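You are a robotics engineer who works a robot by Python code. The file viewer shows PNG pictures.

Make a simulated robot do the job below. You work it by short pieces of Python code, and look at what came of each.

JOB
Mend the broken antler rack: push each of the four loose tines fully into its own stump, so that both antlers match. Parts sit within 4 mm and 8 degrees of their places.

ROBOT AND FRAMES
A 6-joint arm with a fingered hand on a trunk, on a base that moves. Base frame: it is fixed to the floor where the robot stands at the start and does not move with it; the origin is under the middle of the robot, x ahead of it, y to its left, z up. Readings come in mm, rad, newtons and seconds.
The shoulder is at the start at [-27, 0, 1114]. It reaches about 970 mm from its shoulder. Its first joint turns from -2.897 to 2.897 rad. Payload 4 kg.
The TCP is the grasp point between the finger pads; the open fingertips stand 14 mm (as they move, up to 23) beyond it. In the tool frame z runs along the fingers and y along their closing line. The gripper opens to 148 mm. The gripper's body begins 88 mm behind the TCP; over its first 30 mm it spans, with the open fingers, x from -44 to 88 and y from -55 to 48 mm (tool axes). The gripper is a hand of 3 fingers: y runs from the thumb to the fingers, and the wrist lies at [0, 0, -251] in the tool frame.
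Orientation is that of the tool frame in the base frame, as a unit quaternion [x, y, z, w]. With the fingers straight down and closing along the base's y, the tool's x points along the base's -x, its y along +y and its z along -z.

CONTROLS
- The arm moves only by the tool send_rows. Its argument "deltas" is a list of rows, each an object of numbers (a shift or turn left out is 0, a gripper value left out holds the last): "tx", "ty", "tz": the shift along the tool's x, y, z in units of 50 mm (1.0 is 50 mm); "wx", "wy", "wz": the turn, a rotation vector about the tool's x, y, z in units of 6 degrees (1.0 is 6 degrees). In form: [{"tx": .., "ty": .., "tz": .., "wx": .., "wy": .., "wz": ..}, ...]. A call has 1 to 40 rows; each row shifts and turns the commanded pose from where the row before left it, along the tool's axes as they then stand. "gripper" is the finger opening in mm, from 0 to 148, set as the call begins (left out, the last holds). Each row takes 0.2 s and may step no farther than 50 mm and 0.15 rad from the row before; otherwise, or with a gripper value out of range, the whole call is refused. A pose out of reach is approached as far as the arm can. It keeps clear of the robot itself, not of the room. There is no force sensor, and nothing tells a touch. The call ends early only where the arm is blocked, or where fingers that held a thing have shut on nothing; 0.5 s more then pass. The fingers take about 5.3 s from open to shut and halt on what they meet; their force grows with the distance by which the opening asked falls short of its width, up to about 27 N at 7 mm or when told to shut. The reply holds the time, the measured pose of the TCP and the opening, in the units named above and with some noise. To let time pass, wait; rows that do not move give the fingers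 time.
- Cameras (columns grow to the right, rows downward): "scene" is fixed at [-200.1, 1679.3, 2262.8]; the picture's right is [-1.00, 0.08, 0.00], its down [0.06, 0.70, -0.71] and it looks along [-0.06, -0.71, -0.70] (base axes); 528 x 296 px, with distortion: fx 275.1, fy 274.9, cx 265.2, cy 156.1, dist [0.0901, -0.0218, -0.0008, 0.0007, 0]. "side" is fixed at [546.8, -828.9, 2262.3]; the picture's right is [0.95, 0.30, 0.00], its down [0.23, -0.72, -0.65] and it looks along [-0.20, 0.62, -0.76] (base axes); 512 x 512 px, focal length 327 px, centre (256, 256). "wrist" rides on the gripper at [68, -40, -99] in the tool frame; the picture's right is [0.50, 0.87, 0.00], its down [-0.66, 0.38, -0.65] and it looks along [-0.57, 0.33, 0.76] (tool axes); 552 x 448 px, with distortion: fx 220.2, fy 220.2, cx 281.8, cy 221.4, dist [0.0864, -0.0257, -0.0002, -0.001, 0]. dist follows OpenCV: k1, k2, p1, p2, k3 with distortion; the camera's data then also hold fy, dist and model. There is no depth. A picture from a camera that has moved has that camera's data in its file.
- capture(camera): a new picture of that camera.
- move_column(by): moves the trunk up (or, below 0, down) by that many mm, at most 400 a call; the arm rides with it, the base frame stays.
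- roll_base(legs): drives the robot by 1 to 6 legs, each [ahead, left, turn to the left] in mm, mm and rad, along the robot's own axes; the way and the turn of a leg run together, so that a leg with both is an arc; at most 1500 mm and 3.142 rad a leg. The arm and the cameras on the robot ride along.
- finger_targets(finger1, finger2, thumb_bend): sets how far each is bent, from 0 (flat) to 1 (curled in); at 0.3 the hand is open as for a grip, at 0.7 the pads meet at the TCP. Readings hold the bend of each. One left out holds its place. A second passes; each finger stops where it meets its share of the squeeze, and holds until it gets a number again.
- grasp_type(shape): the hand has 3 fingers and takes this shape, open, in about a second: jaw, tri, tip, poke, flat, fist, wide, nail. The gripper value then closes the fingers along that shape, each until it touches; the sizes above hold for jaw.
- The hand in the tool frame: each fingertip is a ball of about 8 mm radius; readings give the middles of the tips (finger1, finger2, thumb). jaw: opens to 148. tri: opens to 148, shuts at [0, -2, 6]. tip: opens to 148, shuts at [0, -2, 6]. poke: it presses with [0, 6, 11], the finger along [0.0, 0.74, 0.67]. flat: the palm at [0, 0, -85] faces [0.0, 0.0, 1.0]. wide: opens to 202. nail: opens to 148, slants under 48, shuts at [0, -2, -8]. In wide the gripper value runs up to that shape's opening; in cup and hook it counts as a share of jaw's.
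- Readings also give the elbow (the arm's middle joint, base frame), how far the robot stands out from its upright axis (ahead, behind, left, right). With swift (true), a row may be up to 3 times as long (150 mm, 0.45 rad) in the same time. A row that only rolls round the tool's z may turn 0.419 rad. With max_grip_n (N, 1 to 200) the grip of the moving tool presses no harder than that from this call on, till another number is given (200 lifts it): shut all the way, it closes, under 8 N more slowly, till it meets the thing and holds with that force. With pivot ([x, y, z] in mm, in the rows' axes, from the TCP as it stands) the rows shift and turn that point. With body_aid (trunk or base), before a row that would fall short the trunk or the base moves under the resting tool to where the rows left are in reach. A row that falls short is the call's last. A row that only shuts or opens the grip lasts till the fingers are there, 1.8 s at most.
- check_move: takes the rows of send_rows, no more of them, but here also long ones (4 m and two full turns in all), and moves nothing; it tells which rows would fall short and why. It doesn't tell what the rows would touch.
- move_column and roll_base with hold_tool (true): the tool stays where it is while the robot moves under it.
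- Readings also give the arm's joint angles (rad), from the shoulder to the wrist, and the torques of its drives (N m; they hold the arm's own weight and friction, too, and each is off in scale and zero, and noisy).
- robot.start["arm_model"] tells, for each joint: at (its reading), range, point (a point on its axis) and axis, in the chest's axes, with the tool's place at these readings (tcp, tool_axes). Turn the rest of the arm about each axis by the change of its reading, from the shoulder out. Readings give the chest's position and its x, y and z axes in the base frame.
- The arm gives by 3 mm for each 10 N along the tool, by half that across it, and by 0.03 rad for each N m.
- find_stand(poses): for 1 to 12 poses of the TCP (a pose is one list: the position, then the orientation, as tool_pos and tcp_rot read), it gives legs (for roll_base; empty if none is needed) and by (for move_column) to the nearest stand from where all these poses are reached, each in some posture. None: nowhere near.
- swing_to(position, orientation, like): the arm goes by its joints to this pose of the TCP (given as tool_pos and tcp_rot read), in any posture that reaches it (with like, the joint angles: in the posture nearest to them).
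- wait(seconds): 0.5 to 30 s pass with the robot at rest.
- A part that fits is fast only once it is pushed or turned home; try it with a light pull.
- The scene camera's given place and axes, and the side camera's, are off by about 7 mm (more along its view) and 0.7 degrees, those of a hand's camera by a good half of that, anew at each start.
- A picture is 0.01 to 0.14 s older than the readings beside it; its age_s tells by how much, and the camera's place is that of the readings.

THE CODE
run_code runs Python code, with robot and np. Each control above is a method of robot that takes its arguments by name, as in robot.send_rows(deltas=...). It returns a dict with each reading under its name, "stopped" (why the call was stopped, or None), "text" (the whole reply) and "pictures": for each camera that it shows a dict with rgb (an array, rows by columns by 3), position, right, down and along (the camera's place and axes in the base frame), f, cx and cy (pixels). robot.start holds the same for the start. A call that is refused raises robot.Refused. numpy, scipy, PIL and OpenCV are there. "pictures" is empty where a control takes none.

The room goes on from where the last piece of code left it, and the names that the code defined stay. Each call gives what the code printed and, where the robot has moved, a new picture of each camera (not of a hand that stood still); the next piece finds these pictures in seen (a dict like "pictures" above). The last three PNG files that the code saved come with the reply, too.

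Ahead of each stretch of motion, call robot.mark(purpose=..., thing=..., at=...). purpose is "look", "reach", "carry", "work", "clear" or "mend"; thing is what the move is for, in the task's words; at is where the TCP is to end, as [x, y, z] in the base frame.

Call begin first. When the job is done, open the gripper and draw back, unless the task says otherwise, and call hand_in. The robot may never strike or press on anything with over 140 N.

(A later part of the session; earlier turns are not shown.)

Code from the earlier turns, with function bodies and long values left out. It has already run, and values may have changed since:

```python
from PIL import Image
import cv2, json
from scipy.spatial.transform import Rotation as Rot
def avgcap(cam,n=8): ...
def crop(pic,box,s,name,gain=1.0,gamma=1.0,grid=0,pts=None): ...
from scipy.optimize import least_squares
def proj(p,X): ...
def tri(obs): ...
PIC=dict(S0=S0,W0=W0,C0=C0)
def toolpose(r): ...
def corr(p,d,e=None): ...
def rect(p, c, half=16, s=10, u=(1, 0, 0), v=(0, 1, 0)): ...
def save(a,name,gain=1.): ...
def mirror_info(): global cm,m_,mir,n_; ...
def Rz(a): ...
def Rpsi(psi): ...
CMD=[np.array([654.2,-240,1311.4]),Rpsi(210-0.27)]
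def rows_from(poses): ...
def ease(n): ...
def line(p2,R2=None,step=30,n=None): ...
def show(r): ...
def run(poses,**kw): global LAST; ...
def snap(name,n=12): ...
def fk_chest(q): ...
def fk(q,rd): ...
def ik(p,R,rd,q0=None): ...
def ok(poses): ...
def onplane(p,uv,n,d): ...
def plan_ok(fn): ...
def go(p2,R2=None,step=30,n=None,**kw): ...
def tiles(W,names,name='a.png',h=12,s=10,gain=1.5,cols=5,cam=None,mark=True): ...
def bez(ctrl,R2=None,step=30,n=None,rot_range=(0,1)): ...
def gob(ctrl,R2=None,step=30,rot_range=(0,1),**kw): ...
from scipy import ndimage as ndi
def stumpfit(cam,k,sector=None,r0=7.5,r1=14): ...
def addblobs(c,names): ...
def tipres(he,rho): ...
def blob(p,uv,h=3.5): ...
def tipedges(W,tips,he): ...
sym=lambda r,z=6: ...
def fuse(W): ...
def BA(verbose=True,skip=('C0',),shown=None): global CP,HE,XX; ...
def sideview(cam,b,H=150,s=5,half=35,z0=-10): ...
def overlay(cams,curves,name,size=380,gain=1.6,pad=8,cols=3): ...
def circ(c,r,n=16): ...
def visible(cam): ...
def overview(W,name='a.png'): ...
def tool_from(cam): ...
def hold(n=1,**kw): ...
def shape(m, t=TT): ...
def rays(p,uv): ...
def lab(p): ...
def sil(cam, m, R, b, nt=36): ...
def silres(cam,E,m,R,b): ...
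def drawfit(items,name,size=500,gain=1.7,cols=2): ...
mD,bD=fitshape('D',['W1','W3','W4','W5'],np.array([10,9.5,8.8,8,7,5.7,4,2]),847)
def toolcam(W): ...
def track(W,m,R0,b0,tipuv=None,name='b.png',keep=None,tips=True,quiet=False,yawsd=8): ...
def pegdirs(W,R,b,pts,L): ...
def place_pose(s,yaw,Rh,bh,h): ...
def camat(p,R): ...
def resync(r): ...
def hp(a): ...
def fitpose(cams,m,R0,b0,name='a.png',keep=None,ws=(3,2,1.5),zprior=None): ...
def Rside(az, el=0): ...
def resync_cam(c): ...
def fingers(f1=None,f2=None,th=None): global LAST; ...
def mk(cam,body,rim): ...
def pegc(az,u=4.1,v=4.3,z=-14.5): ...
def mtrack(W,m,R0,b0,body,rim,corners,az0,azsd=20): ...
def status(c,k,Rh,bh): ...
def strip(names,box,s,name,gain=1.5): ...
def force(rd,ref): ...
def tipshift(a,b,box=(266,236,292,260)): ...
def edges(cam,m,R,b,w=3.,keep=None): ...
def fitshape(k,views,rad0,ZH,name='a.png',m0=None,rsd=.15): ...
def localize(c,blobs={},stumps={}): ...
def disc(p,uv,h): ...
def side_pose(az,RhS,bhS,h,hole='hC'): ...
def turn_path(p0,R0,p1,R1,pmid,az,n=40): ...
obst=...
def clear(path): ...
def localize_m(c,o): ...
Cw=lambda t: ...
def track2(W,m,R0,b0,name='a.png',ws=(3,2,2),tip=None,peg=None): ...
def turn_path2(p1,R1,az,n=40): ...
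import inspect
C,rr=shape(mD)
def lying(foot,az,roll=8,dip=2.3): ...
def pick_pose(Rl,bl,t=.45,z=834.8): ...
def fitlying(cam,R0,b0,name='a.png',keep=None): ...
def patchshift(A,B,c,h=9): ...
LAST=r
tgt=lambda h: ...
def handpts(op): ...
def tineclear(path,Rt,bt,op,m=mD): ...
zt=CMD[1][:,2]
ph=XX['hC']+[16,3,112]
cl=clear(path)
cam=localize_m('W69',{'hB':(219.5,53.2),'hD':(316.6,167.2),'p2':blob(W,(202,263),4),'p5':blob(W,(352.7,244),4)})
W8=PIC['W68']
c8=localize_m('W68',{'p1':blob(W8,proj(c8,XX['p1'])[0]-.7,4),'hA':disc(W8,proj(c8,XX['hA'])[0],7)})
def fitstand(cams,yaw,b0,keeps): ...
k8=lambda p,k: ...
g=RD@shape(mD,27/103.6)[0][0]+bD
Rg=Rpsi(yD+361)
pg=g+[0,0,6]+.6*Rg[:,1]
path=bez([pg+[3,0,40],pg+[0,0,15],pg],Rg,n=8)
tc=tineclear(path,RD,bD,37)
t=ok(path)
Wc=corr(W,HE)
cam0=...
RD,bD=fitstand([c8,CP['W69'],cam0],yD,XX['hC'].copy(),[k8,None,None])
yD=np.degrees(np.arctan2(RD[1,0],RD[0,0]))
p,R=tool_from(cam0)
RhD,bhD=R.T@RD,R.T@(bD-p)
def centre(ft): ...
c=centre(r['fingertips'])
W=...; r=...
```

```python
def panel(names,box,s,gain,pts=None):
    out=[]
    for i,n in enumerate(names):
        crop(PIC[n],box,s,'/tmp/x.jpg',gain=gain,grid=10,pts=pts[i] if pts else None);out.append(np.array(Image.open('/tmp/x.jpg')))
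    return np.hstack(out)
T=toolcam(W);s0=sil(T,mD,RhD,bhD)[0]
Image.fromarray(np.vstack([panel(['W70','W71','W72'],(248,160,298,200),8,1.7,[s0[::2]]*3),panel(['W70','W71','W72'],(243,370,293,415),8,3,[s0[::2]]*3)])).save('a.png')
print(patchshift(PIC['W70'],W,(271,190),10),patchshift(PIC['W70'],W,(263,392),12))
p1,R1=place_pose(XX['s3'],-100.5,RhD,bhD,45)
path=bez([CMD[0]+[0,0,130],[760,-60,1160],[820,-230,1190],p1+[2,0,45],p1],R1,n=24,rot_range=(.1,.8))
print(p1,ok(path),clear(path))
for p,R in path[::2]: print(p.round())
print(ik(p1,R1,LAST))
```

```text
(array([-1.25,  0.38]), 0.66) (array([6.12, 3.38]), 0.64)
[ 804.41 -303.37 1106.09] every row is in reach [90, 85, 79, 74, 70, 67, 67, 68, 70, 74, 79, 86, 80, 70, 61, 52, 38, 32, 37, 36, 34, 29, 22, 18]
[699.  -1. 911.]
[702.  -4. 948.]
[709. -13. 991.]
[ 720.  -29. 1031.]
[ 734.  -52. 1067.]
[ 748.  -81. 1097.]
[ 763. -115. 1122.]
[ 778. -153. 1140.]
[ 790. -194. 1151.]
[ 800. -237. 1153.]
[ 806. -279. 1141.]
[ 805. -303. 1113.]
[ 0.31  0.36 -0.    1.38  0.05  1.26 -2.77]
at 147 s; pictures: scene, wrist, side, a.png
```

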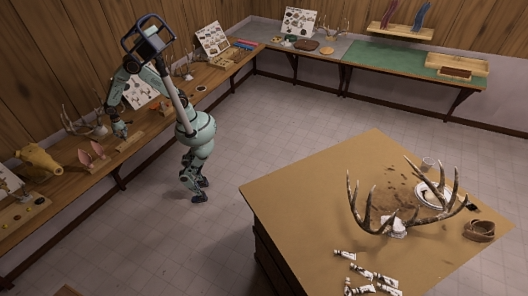

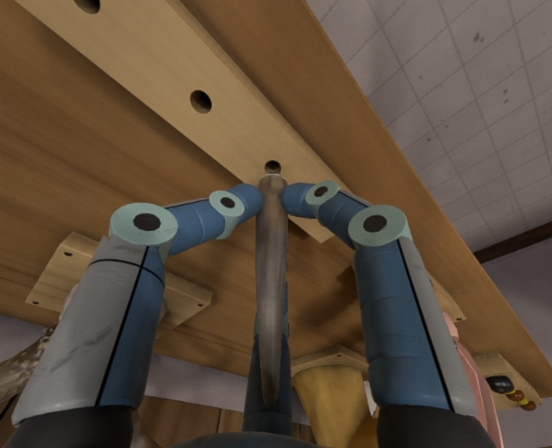

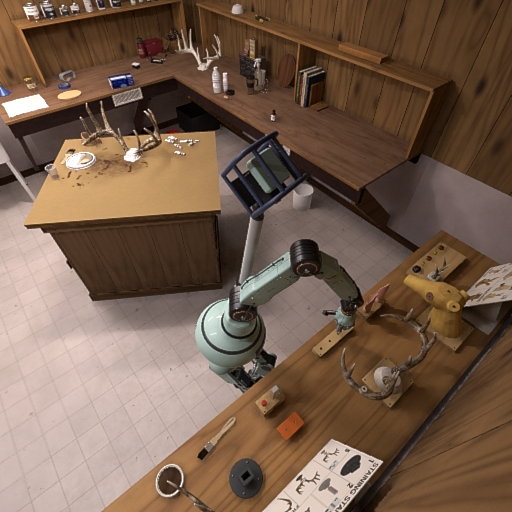

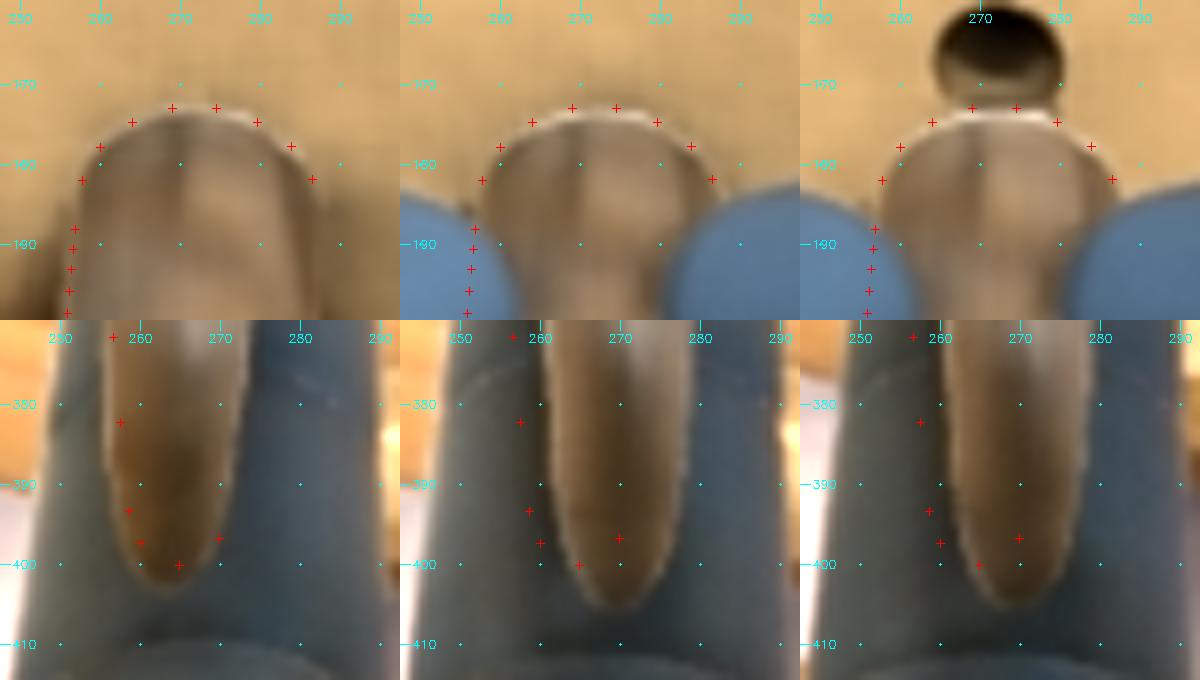

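```python
def rowedges(P,v,u0,u1):
    a=np.asarray(P['rgb'])[v-1:v+2].mean(0).astype(float);f=a[:,0]-a[:,2]
    x=np.arange(0,551,.05);g=np.gradient(ndi.gaussian_filter1d(np.interp(x,np.arange(552),f),12))
    l=(x>u0-6)&(x<u0+6);r=(x>u1-6)&(x<u1+6)
    return x[l][abs(g[l]).argmax()],x[r][abs(g[r]).argmax()]
for v,u0,u1 in [(230,255,287),(260,254,286),(290,255,284),(320,255,280),(350,257,278),(370,258,277),(385,259,275),(395,260,273)]:
    a=np.array(rowedges(PIC['W70'],v,u0,u1));b=np.array(rowedges(PIC['W71'],v,u0,u1));print(v,a,b,(b-a))
def axis_uv(R,b): return proj(T,C@R.T+b)
u0=axis_uv(RhD,bhD)
er=np.array([.866,-.5,0])
for nm,Q in (('tilt1',Rot.from_rotvec(np.radians(1)*er).as_matrix()),('yaw1',Rot.from_rotvec(np.radians(1)*RhD[:,2]).as_matrix())):
    u=axis_uv(Q@RhD,bhD);print(nm,[round(np.interp(v,u0[:,1],u[:,0]-u0[:,0]),2) for v in (230,260,290,320,350,370,385,395)])
Image.fromarray(panel(['W70','W71','W72'],(245,165,300,410),4,1.8)).save('a.png')
```

```text
230 [253.75 285.1 ] [255.25 287.25] [1.5  2.15]
260 [252.7 286.8] [254.75 286.05] [ 2.05 -0.75]
290 [253.05 285.45] [255.65 287.3 ] [2.6  1.85]
320 [253.6  285.95] [254.2  285.95] [0.6 0. ]
350 [253.3  276.05] [251.3 280.9] [-2.    4.85]
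370 [255.25 274.2 ] [260.25 279.55] [5.   5.35]
385 [255.25 272.15] [261.1  278.35] [5.85 6.2 ]
395 [256.95 270.55] [262.45 277.25] [5.5 6.7]
tilt1 [np.float64(1.34), np.float64(2.15), np.float64(2.88), np.float64(3.57), np.float64(4.23), np.float64(4.66), np.float64(4.98), np.float64(5.12)]
yaw1 [np.float64(0.05), np.float64(0.16), np.float64(0.32), np.float64(0.5), np.float64(0.71), np.float64(0.85), np.float64(0.96), np.float64(1.01)]
at 147 s; pictures: a.png
```

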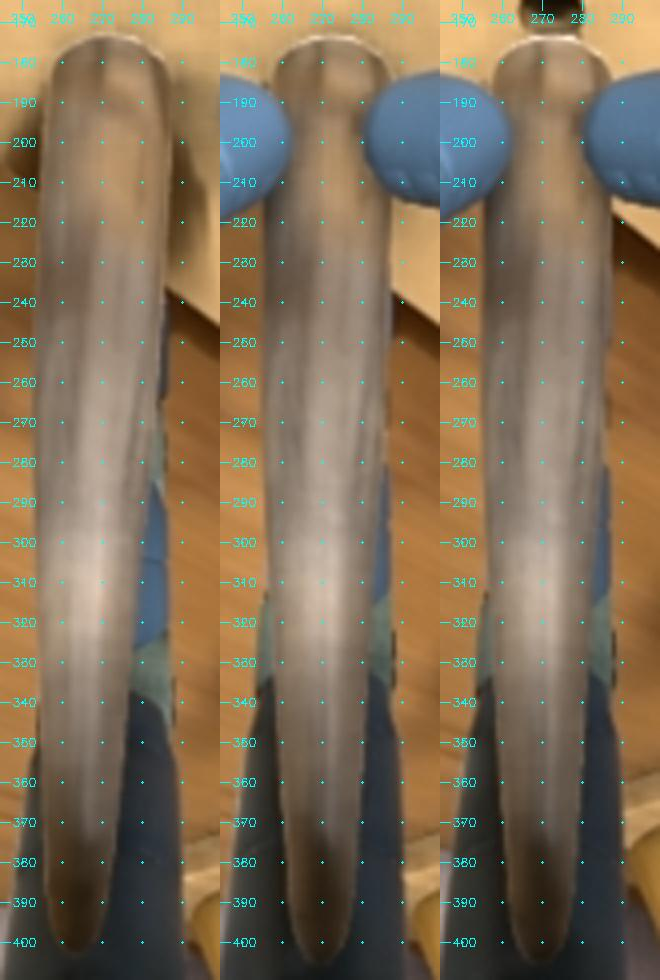

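```python
Rh=Rot.from_rotvec(np.radians(.85)*er).as_matrix()@RhD@Rz(.3);bh=bhD+np.array([.07,.12,-.25])
p1,R1=place_pose(XX['s3'],-100.5,Rh,bh,45)
path=bez([CMD[0]+[0,0,130],[760,-60,1160],[820,-230,1190],p1+[2,0,45],p1],R1,n=24,rot_range=(.1,.8))
AB=np.r_[np.linspace(XX['s2'],[885,-258,1157],20),np.linspace(XX['s4'],[748,-252,1100],10),obst]
H=np.r_[handpts(16),[[0,0,48,6],[0,0,30,10]]]
cl=[int((np.linalg.norm((H[:,:3]@R.T+p)[:,None]-AB[None],axis=2)-H[:,3:]-8).min()) for p,R in path];t=ok(path);print(t,cl)
assert t.startswith('every') and min(cl)>20
robot.mark(purpose="carry",thing="loose tine (second longest) to its stump",at=[float(v) for v in p1.round(0)])
r=run(path);print(centre(r['fingertips']))
W=snap('W73');fuse(W);Wc=corr(W,HE);T=toolcam(W)
status(tool_from(Wc),'s3',Rh,bh)
crop(W,(222,115,322,215),9,'a.png',gain=1.4,grid=10,pts=[proj(Wc,XX['s3'])[0]]+list(sil(T,mD,Rh,bh)[0][::2]))
s0=sil(T,mD,Rh,bh)[0]
Image.fromarray(np.vstack([panel(['W72','W73'],(248,160,298,200),8,1.7,[s0[::2]]*3),panel(['W72','W73'],(243,370,293,415),8,2.5,[s0[::2]]*3)])).save('b.png')
```

```text
every row is in reach [82, 75, 67, 63, 60, 60, 65, 73, 81, 80, 73, 71, 72, 77, 69, 54, 43, 35, 33, 38, 47, 49, 47, 47]
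stopped None t 152.2 pos [ 804.3 -303.6 1107.7] err [-0.71 -0.12  1.86] roterr [-0.33  0.03 -0.26] open 15.6
 tips [[13.1, 6.6, 6.1], [-14.2, 8.3, 6.6], [0.2, -14.6, 5.6]] bend [0.67, 0.66, 0.66]
 q [0.311, 0.37, 0.0, 1.365, 0.038, 1.283, -2.749] tau [0.58, -18.33, 0.04, -7.18, -0.19, -0.25, -0.02] chest [245.2, -141.8, 1118.5]
[-0.97  0.64 15.28]
foot rel [-1.18  0.21 46.76] peg end rel [-1.21  0.11 29.26] axis [0.   0.01 1.  ] yaw -100.78443704647027
at 152 s; pictures: scene, wrist, side, a.png, b.png
```

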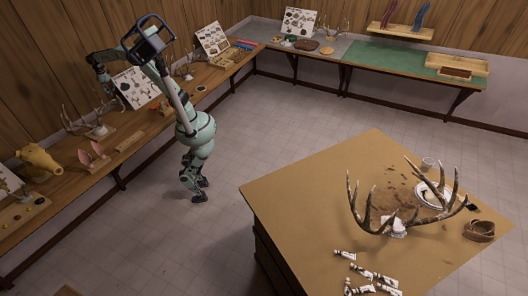

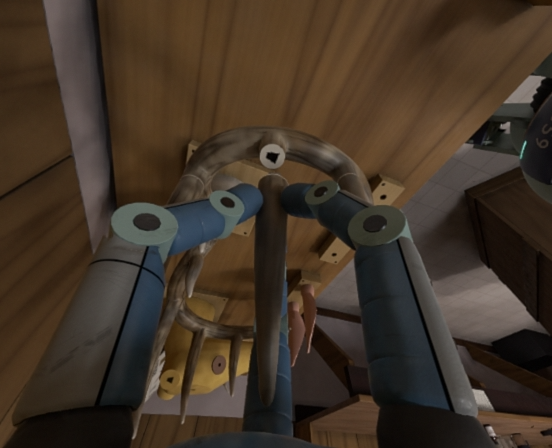

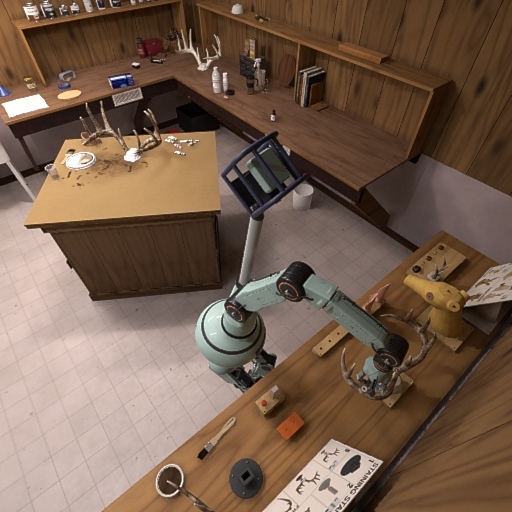

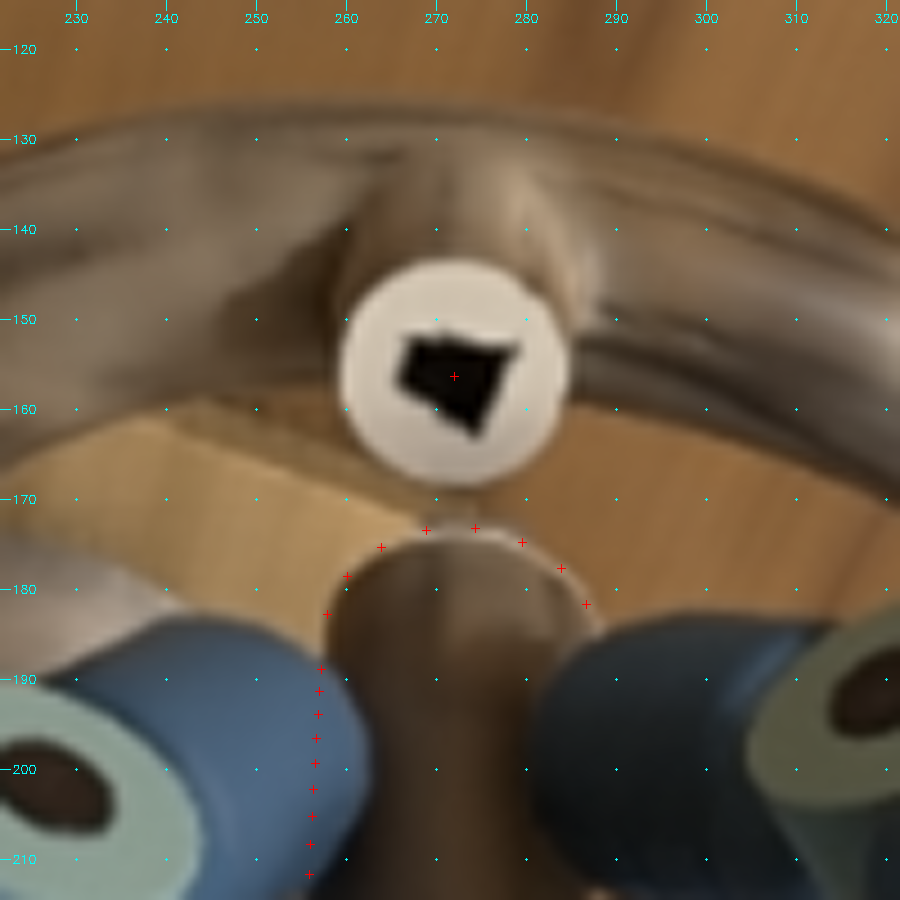

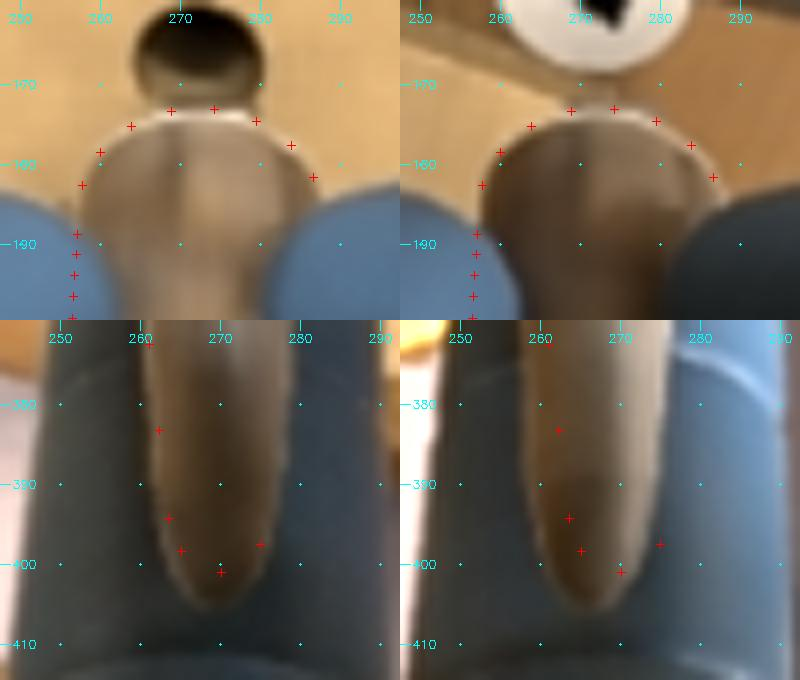

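```python
Q=Rot.from_rotvec(np.radians(-.7)*er).as_matrix();g0=np.array([0,0,6.]);Rh=Q@Rh;bh=g0+Q@(bh-g0)
print({k:proj(Wc,XX[k])[0].round(1) for k in ('hA','hD','h1','p2','s3')})
o={'s3':(272.0,155.9),'hA':blob(W,proj(Wc,XX['hA'])[0],5),'hD':blob(W,proj(Wc,XX['hD'])[0],4),'p2':blob(W,proj(Wc,XX['p2'])[0],3)}
cam=localize_m('W73',o);resync_cam('W73');status('W73','s3',Rh,bh)
a=rect(cam,XX['s3'],14,25).copy()
pc=pegc(147.5);pts=np.c_[350+25*pc[:,0],350-25*pc[:,1]].astype(np.int32);cv2.polylines(a,[pts],True,(255,0,0),1);save(a,'b.png',1.3)
p2,R2=place_pose(XX['s3'],-100.5,Rh,bh,20)
robot.mark(purpose="carry",thing="loose tine (second longest) into its stump",at=[float(v) for v in p2.round(0)])
ref=go(p2,R2,n=4)
W=snap('W74');fuse(W);Wc=corr(W,HE);T=toolcam(W)
status(tool_from(Wc),'s3',Rh,bh)
crop(W,(247,140,297,190),18,'a.png',gain=1.4,grid=10,pts=[proj(Wc,XX['s3'])[0]]+list(sil(T,mD,Rh,bh)[0][::2])+list(proj(T,pegc(248)@Rh.T+bh)))
```

```text
{'hA': array([383. , 196.6]), 'hD': array([334. , 254.2]), 'h1': array([383.3, 184.2]), 'p2': array([245.1, 233. ]), 's3': array([272. , 156.3])}
[0.12 0.22 0.13] [-0.33  0.35  0.17 -0.67  0.39 -0.04  0.23  0.23]
cmd err [-1.15  0.64  1.87] [-0.36  0.09 -0.2 ]
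foot rel [-1.5   0.5  46.87] peg end rel [-1.74  0.43 29.38] axis [0.01 0.   1.  ] yaw -100.70149596995702
stopped None t 153.5 pos [ 804.2 -304.1 1080.7] err [-0.74 -0.64 -0.14] roterr [ 0.29 -0.07 -0.26] open 15.6
 tips [[13.1, 6.6, 6.1], [-14.2, 8.3, 6.6], [0.2, -14.6, 5.6]] bend [0.67, 0.66, 0.66]
 q [0.312, 0.38, 0.0, 1.426, 0.052, 1.199, -2.759] tau [0.36, -18.73, -0.18, -6.81, -0.08, -0.31, 0.0] chest [245.3, -141.9, 1118.5]
foot rel [-0.01  0.81 19.46] peg end rel [0.02 0.88 1.96] axis [-0. -0.  1.] yaw -100.72264156538004
at 153 s; pictures: scene, wrist, side, b.png, a.png
```

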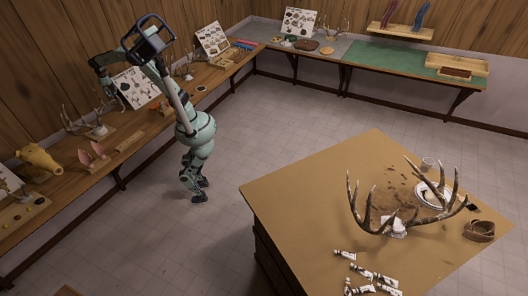

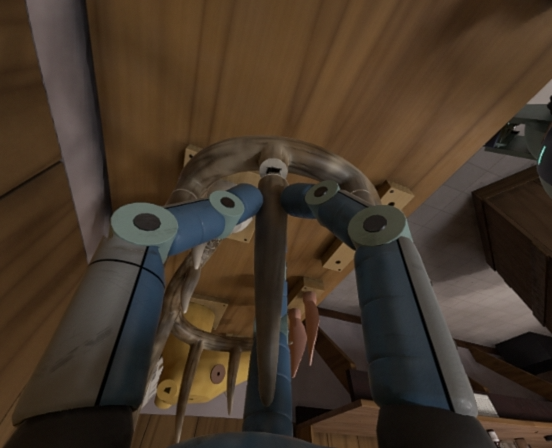

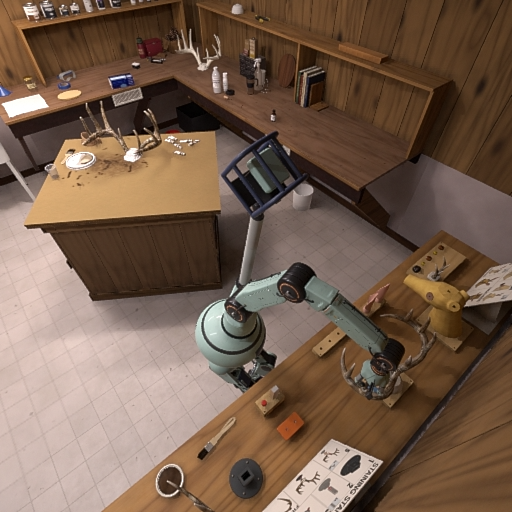

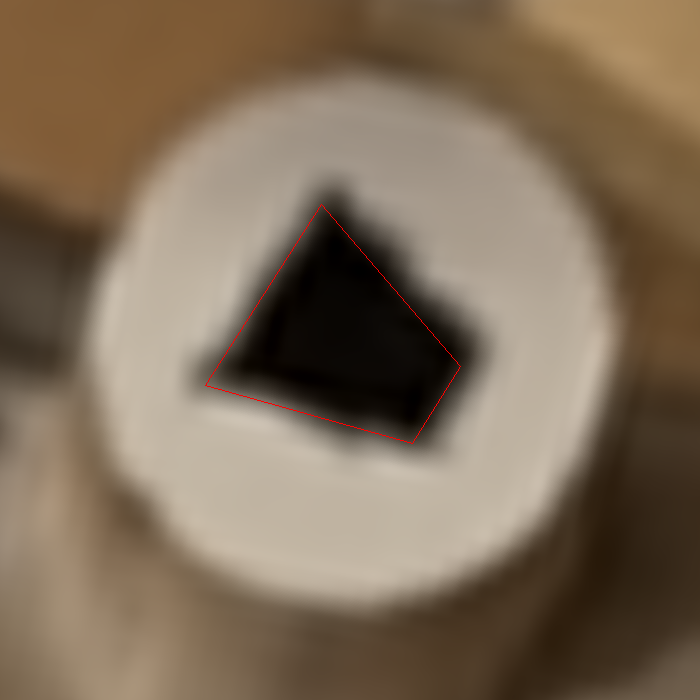

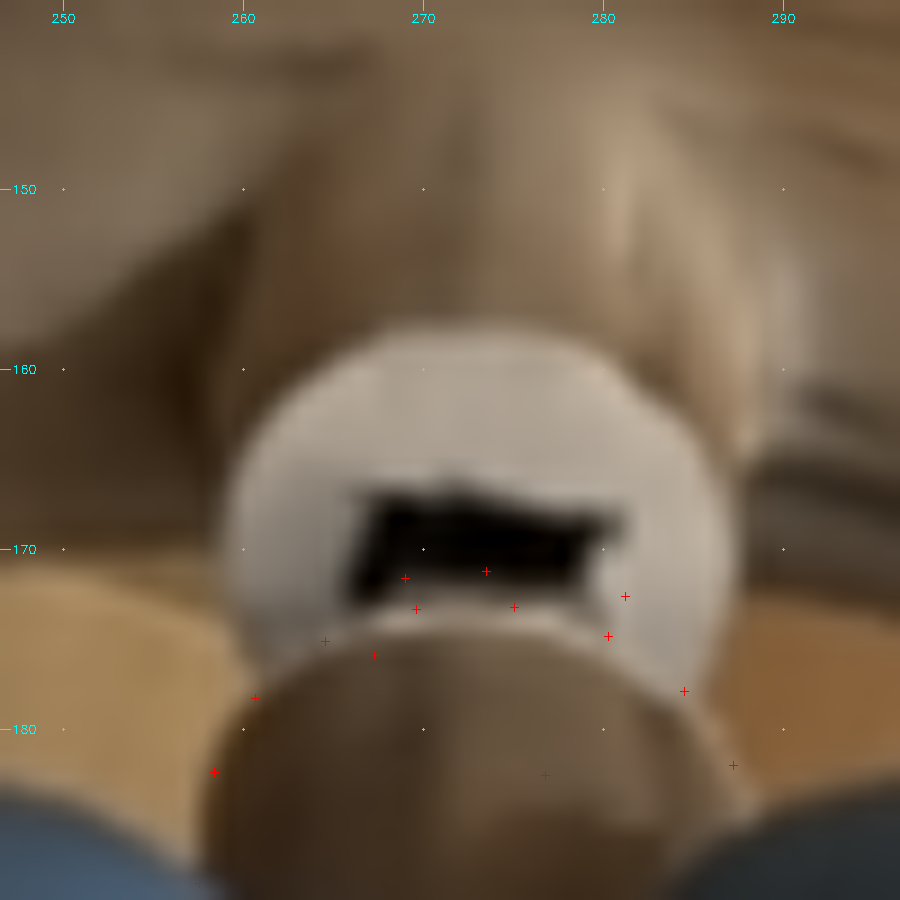

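```python
bh=bh-.25*np.array([.5,.866,0])
o={'s3':(273.1,171.1),'hA':blob(W,proj(Wc,XX['hA'])[0],5),'hD':blob(W,proj(Wc,XX['hD'])[0],4),'p2':blob(W,proj(Wc,XX['p2'])[0],3)}
cam=localize_m('W74',o);resync_cam('W74');status('W74','s3',Rh,bh)
robot.mark(purpose="work",thing="push the second longest tine into its stump",at=[float(v) for v in place_pose(XX['s3'],-100.5,Rh,bh,0)[0].round(0)])
r=run([place_pose(XX['s3'],-100.5,Rh,bh,h) for h in (17.5,15,12,9)])
print('F',force(r,ref))
W=snap('W75');fuse(W);Wc=corr(W,HE);T=toolcam(W)
status(tool_from(Wc),'s3',Rh,bh);print(patchshift(PIC['W74'],W,(266,395),12))
Image.fromarray(np.vstack([panel(['W74','W75'],(248,150,298,200),10,1.5),panel(['W74','W75'],(243,370,293,415),10,2.5)])).save('b.png')
```

```text
[-0.16  0.05  0.15] [-0.22  0.21  0.48 -0.72 -0.22  0.41  0.46  0.01]
cmd err [-0.38  0.76 -0.41] [ 0.22 -0.06 -0.15]
foot rel [-0.1   0.83 19.59] peg end rel [-0.08  0.9   2.09] axis [-0. -0.  1.] yaw -100.65196819086859
stopped None t 154.5 pos [ 804.7 -304.  1070.4] err [ 0.01 -0.58  0.56] roterr [-0.02 -0.21 -0.  ] open 15.5
 tips [[13.1, 6.6, 6.1], [-13.4, 7.2, 5.7], [0.2, -14.6, 5.6]] bend [0.67, 0.66, 0.66]
 q [0.312, 0.387, 0.0, 1.442, 0.047, 1.175, -2.763] tau [0.97, -19.03, -0.12, -6.83, -0.08, -0.33, 0.0] chest [245.4, -141.8, 1118.5]
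F [ 0.51  0.81 -0.54]
foot rel [ 0.15 -0.48 10.09] peg end rel [ 0.19 -0.49 -7.41] axis [-0.  0.  1.] yaw -100.45498297827899
(array([0., 0.]), 0.98)
at 155 s; pictures: scene, wrist, side, b.png
```

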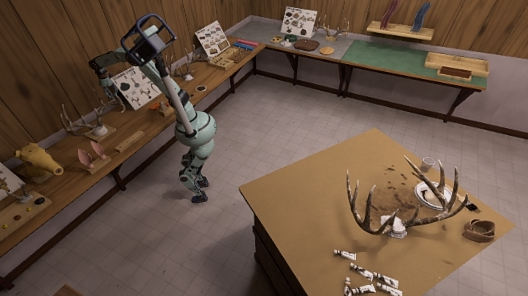

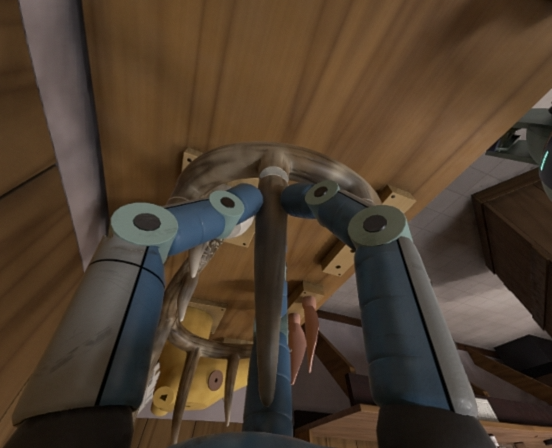

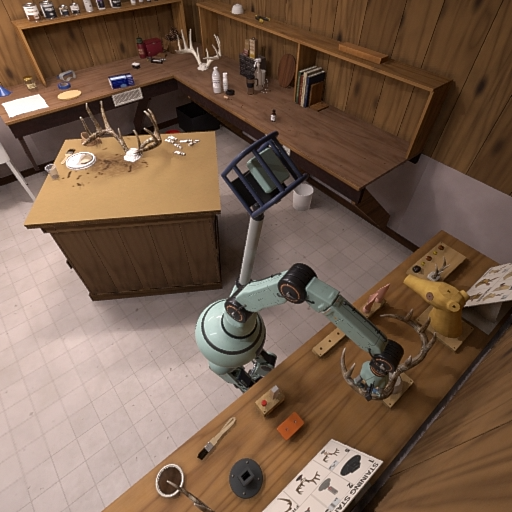

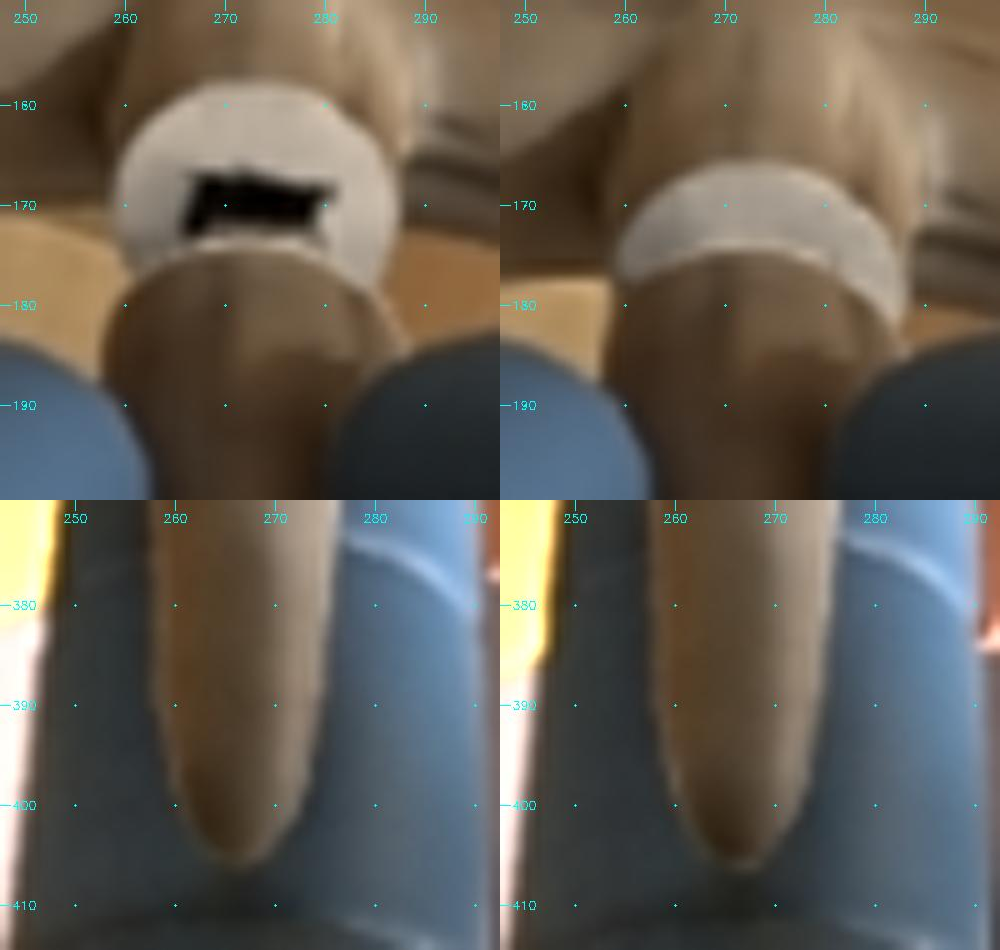

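```python
r=run([place_pose(XX['s3'],-100.5,Rh,bh,h) for h in (6,3,0,-2,-4,-5.5)],max_grip_n=16)
print('F',force(r,ref),centre(r['fingertips']))
W=snap('W76');fuse(W);Wc=corr(W,HE);T=toolcam(W)
status(tool_from(Wc),'s3',Rh,bh);print(patchshift(PIC['W74'],W,(266,395),12))
Image.fromarray(np.vstack([panel(['W75','W76'],(248,150,298,200),10,1.7),panel(['W75','W76'],(243,380,293,430),10,2.5)])).save('b.png')
```

```text
stopped None t 156.0 pos [ 803.8 -304.5 1059.8] err [-0.89 -1.08  4.46] roterr [-0.02 -0.21 -0.  ] open 15.0
 tips [[12.5, 6.7, 4.9], [-13.4, 7.4, 6.2], [-0.1, -13.4, 4.8]] bend [0.67, 0.66, 0.66]
 q [0.311, 0.398, 0.0, 1.463, 0.047, 1.143, -2.763] tau [0.76, -15.1, -0.28, -3.82, -0.04, -0.15, -0.06] chest [245.0, -141.8, 1118.6]
F [1.86 0.29 6.57] [-0.62  0.92 14.33]
foot rel [ 0.05 -1.15 -1.54] peg end rel [  0.11  -1.16 -19.04] axis [-0.  0.  1.] yaw -100.44766478708381
(array([0.75, 2.  ]), 0.97)
at 156 s; pictures: scene, wrist, side, b.png
```

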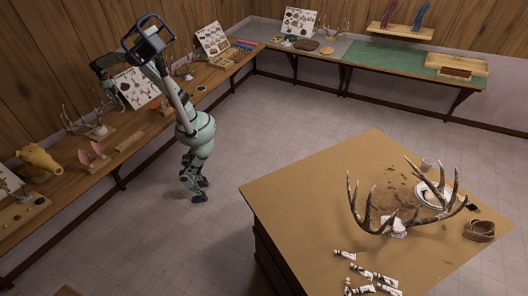

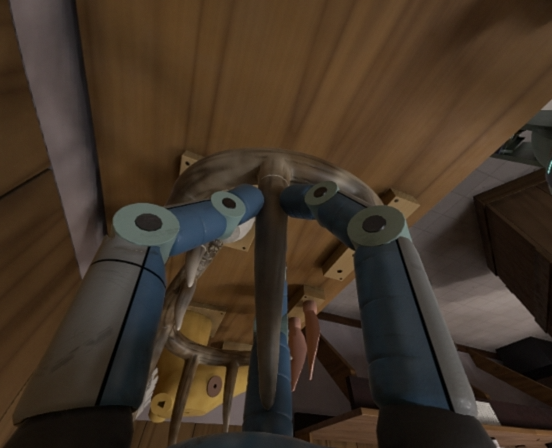

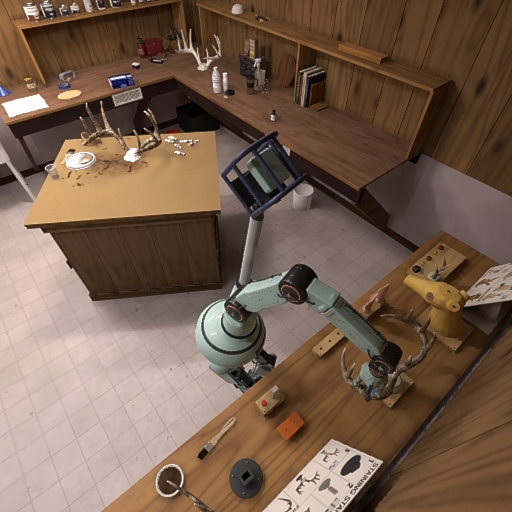

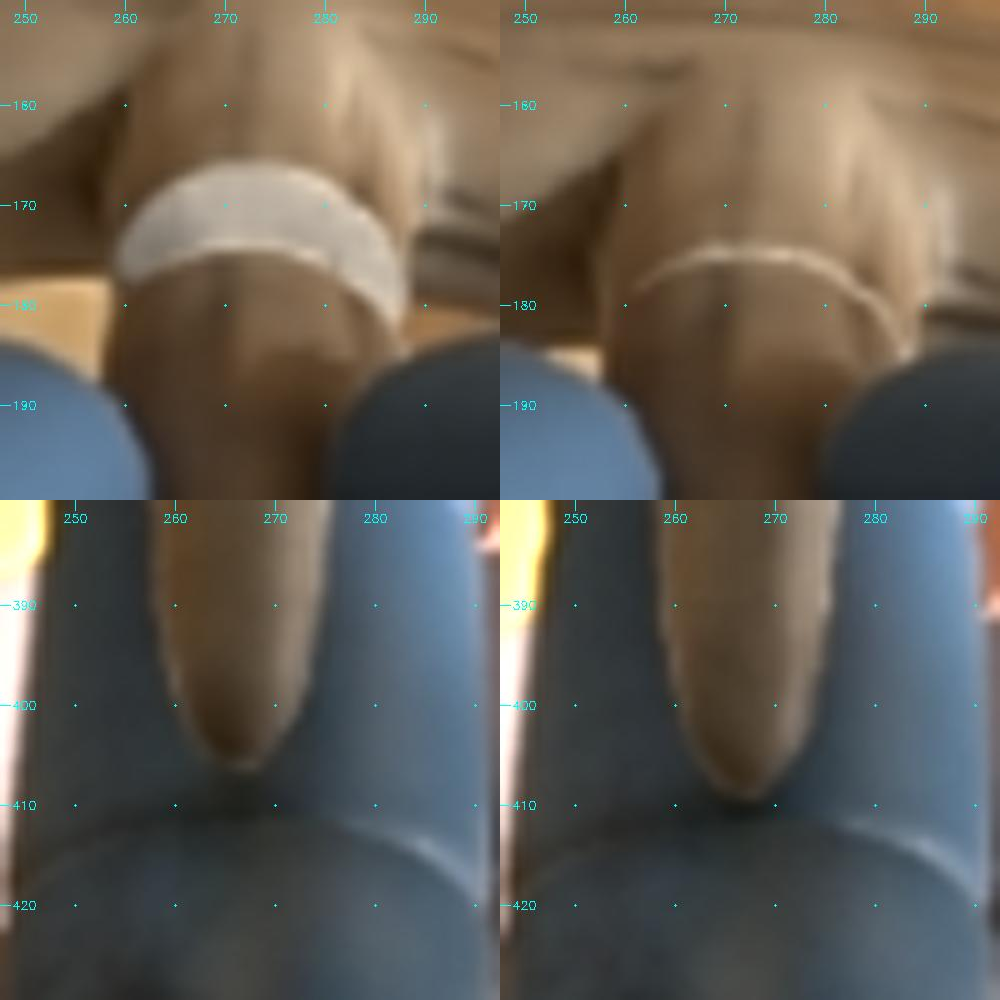

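```python
r=run([place_pose(XX['s3'],-100.5,Rh,bh,h) for h in (-7.5,-9)]);print('F',force(r,ref))
robot.mark(purpose="clear",thing="seated tine",at=[float(v) for v in place_pose(XX['s3'],-100.5,Rh,bh,-2)[0].round(0)])
r=run([place_pose(XX['s3'],-100.5,Rh,bh,h) for h in (-5,-2.5)])
r=hold(1,gripper=48)
assert r['opening']>42
W=snap('W77',8)
p0=CMD[0].copy();pe=np.array([715,-335,1215.])
path=bez([p0+[1,2,60],p0+[10,25,120],p0+[8,40,165],p0+[-20,10,160],pe],CMD[1],n=14)
tc=tineclear(path,Rz(-100.5),XX['s3'],47);H=handpts(48)
cl=[int((np.linalg.norm((H[:,:3]@R.T+p)[:,None]-AB[None],axis=2)-H[:,3:]-8).min()) for p,R in path];t=ok(path);print(t,tc,cl)
assert t.startswith('every') and min(tc)>=10 and min(cl)>15
robot.mark(purpose="clear",thing="antler rack",at=[float(v) for v in pe])
r=run(path)
W=snap('W78');fuse(W);Wc=corr(W,HE)
crop(W,(0,0,552,448),2,'a.png',gain=1.6,grid=50)
crop(PIC['W77'],(212,140,332,240),8,'b.png',gain=1.8,grid=10)
```

```text
stopped None t 156.5 pos [ 803.7 -304.5 1059.3] err [-0.99 -1.08  7.46] roterr [-0.23 -0.31  0.1 ] open 15.5
 tips [[12.5, 6.7, 4.9], [-13.0, 8.1, 4.6], [-0.1, -13.4, 4.8]] bend [0.67, 0.66, 0.66]
 q [0.311, 0.398, 0.0, 1.464, 0.047, 1.138, -2.763] tau [0.45, -11.17, 0.37, -2.03, -0.09, -0.11, -0.08] chest [245.1, -142.9, 1119.1]
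F [ 0.91  0.37 13.53]
stopped None t 157.3 pos [ 803.6 -304.4 1060.1] err [-1.09 -0.98  1.76] roterr [ 0.03 -0.06  0.15] open 15.0
 tips [[12.5, 6.7, 4.9], [-12.9, 6.2, 5.8], [-0.1, -13.4, 4.8]] bend [0.67, 0.66, 0.66]
 q [0.311, 0.396, 0.0, 1.461, 0.047, 1.147, -2.763] tau [0.91, -18.79, 0.08, -6.53, -0.12, -0.07, -0.02] chest [244.3, -142.4, 1119.2]
stopped None t 158.5 pos [ 803.6 -304.4 1060.1] err [-1.09 -0.98  1.76] roterr [ 0.03 -0.06  0.15] open 48.3
 tips [[27.0, 16.2, 6.6], [-26.9, 16.1, 6.1], [-0.4, -31.6, 6.4]] bend [0.57, 0.57, 0.57]
 q [0.311, 0.396, 0.0, 1.461, 0.047, 1.147, -2.763] tau [1.05, -18.73, -0.05, -6.98, -0.01, -0.22, -0.02] chest [244.4, -142.5, 1119.3]
every row is in reach [10, 15, 16, 15, 15, 26, 40, 55, 67, 75, 83, 93, 102, 107] [43, 45, 46, 46, 50, 53, 57, 69, 89, 98, 98, 101, 105, 107]
stopped None t 161.8 pos [ 714.  -335.3 1214.1] err [-1.  -0.3 -0.9] roterr [ 0.03 -0.06  0.15] open 48.2
 tips [[27.0, 16.2, 6.6], [-26.9, 16.1, 6.1], [-0.4, -31.6, 6.4]] bend [0.57, 0.57, 0.57]
 q [0.459, 0.127, 0.0, 1.426, 0.065, 1.457, -2.899] tau [0.64, -14.53, -0.26, -6.85, -0.16, -0.33, 0.01] chest [244.4, -142.5, 1119.3]
at 162 s; pictures: scene, wrist, side, a.png, b.png
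```

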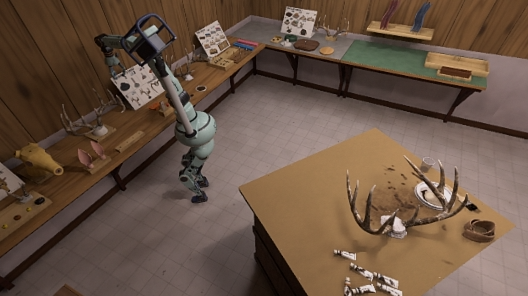

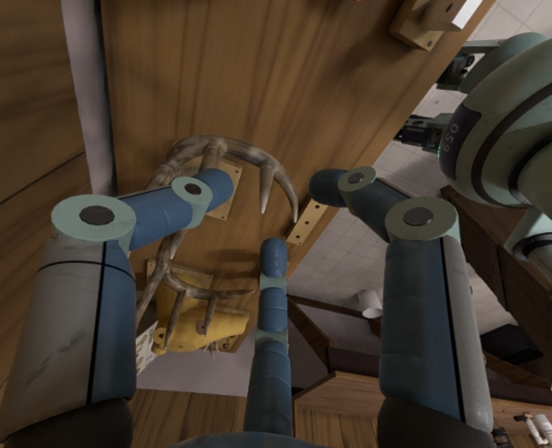

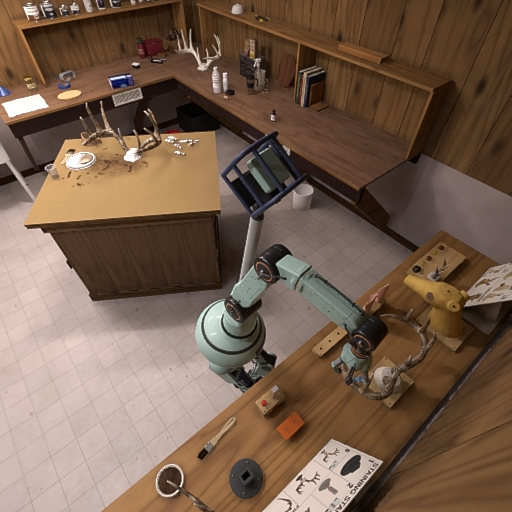

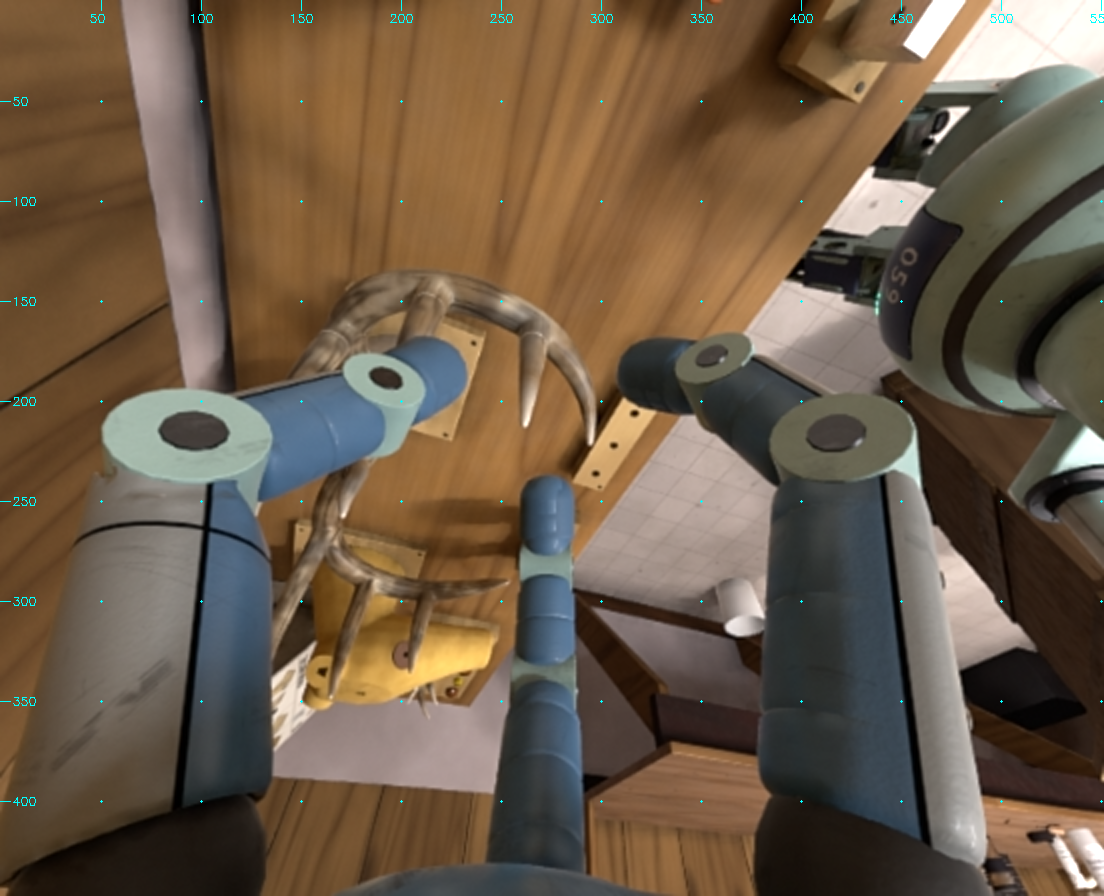

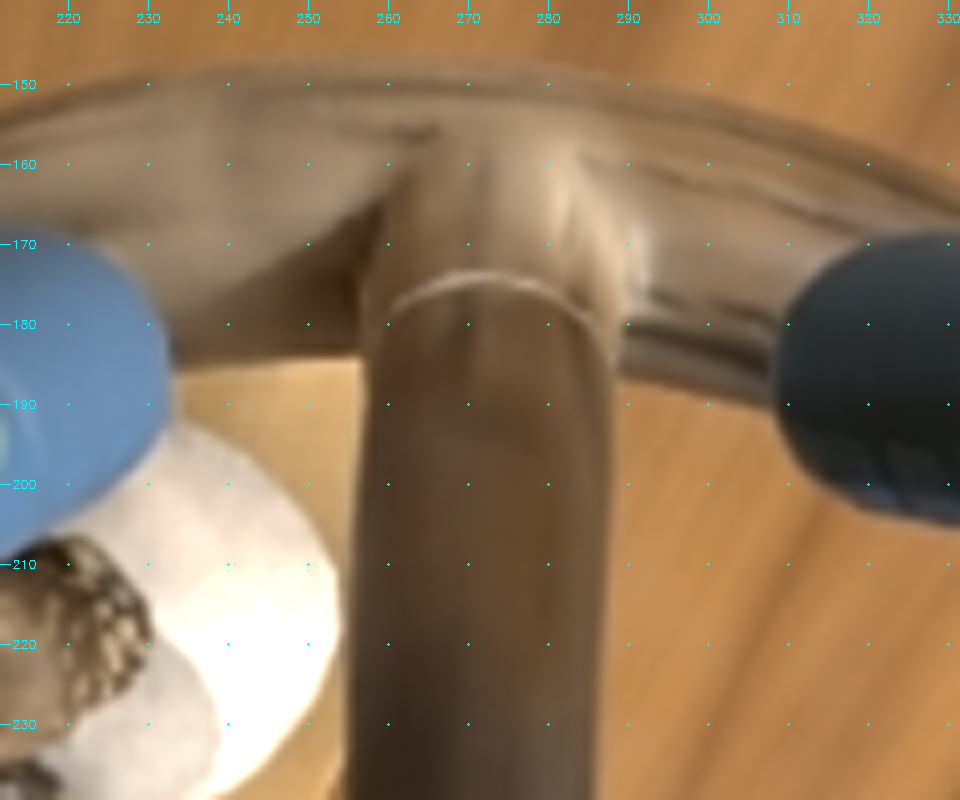

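```python
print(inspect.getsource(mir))
SD5=avgcap('side',12)[0];S5=dict(CP['S0']);S5['rgb']=SD5['rgb'];S5.pop('lab',None)
mt=np.array([mir(XX[k]) for k in ('t1','t2','t3','t4')]);print(mt)
W7=PIC['W77'];fuse(W7);c7=corr(W7,HE)
Rf,bf=fitstand([c7],-100.5,XX['s3'].copy(),[lambda p,k:p[1]<330 or p[1]>365]);print('D yaw',np.degrees(np.arctan2(Rf[1,0],Rf[0,0])),'tip',Rf@C[-1]+bf)
crop(S5,(330,300,450,420),7,'/tmp/1.jpg',gain=1.3,pts=list(proj(S5,mt))+[proj(S5,XX[k])[0] for k in ('t1','t2','t3','t4')])
crop(Wc,(140,110,308,278),5,'/tmp/2.jpg',gain=1.7,pts=list(proj(Wc,mt)))
Image.fromarray(np.hstack([np.array(Image.open('/tmp/1.jpg')),np.array(Image.open('/tmp/2.jpg'))])).save('a.png')
a=np.asarray(CP['S0']['rgb'])[200:512,100:512];b=SD5['rgb'][200:512,100:512]
save(cv2.resize(np.hstack([a,b]).astype(np.float32),None,fx=2,fy=2,interpolation=cv2.INTER_CUBIC),'c.png',1.2)
```

```text
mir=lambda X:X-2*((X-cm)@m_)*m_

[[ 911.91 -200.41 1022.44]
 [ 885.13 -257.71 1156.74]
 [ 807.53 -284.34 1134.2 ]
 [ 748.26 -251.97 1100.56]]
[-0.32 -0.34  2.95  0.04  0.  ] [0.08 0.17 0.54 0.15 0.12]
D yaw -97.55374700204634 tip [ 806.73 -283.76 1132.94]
at 162 s; pictures: b.png, a.png, c.png
```

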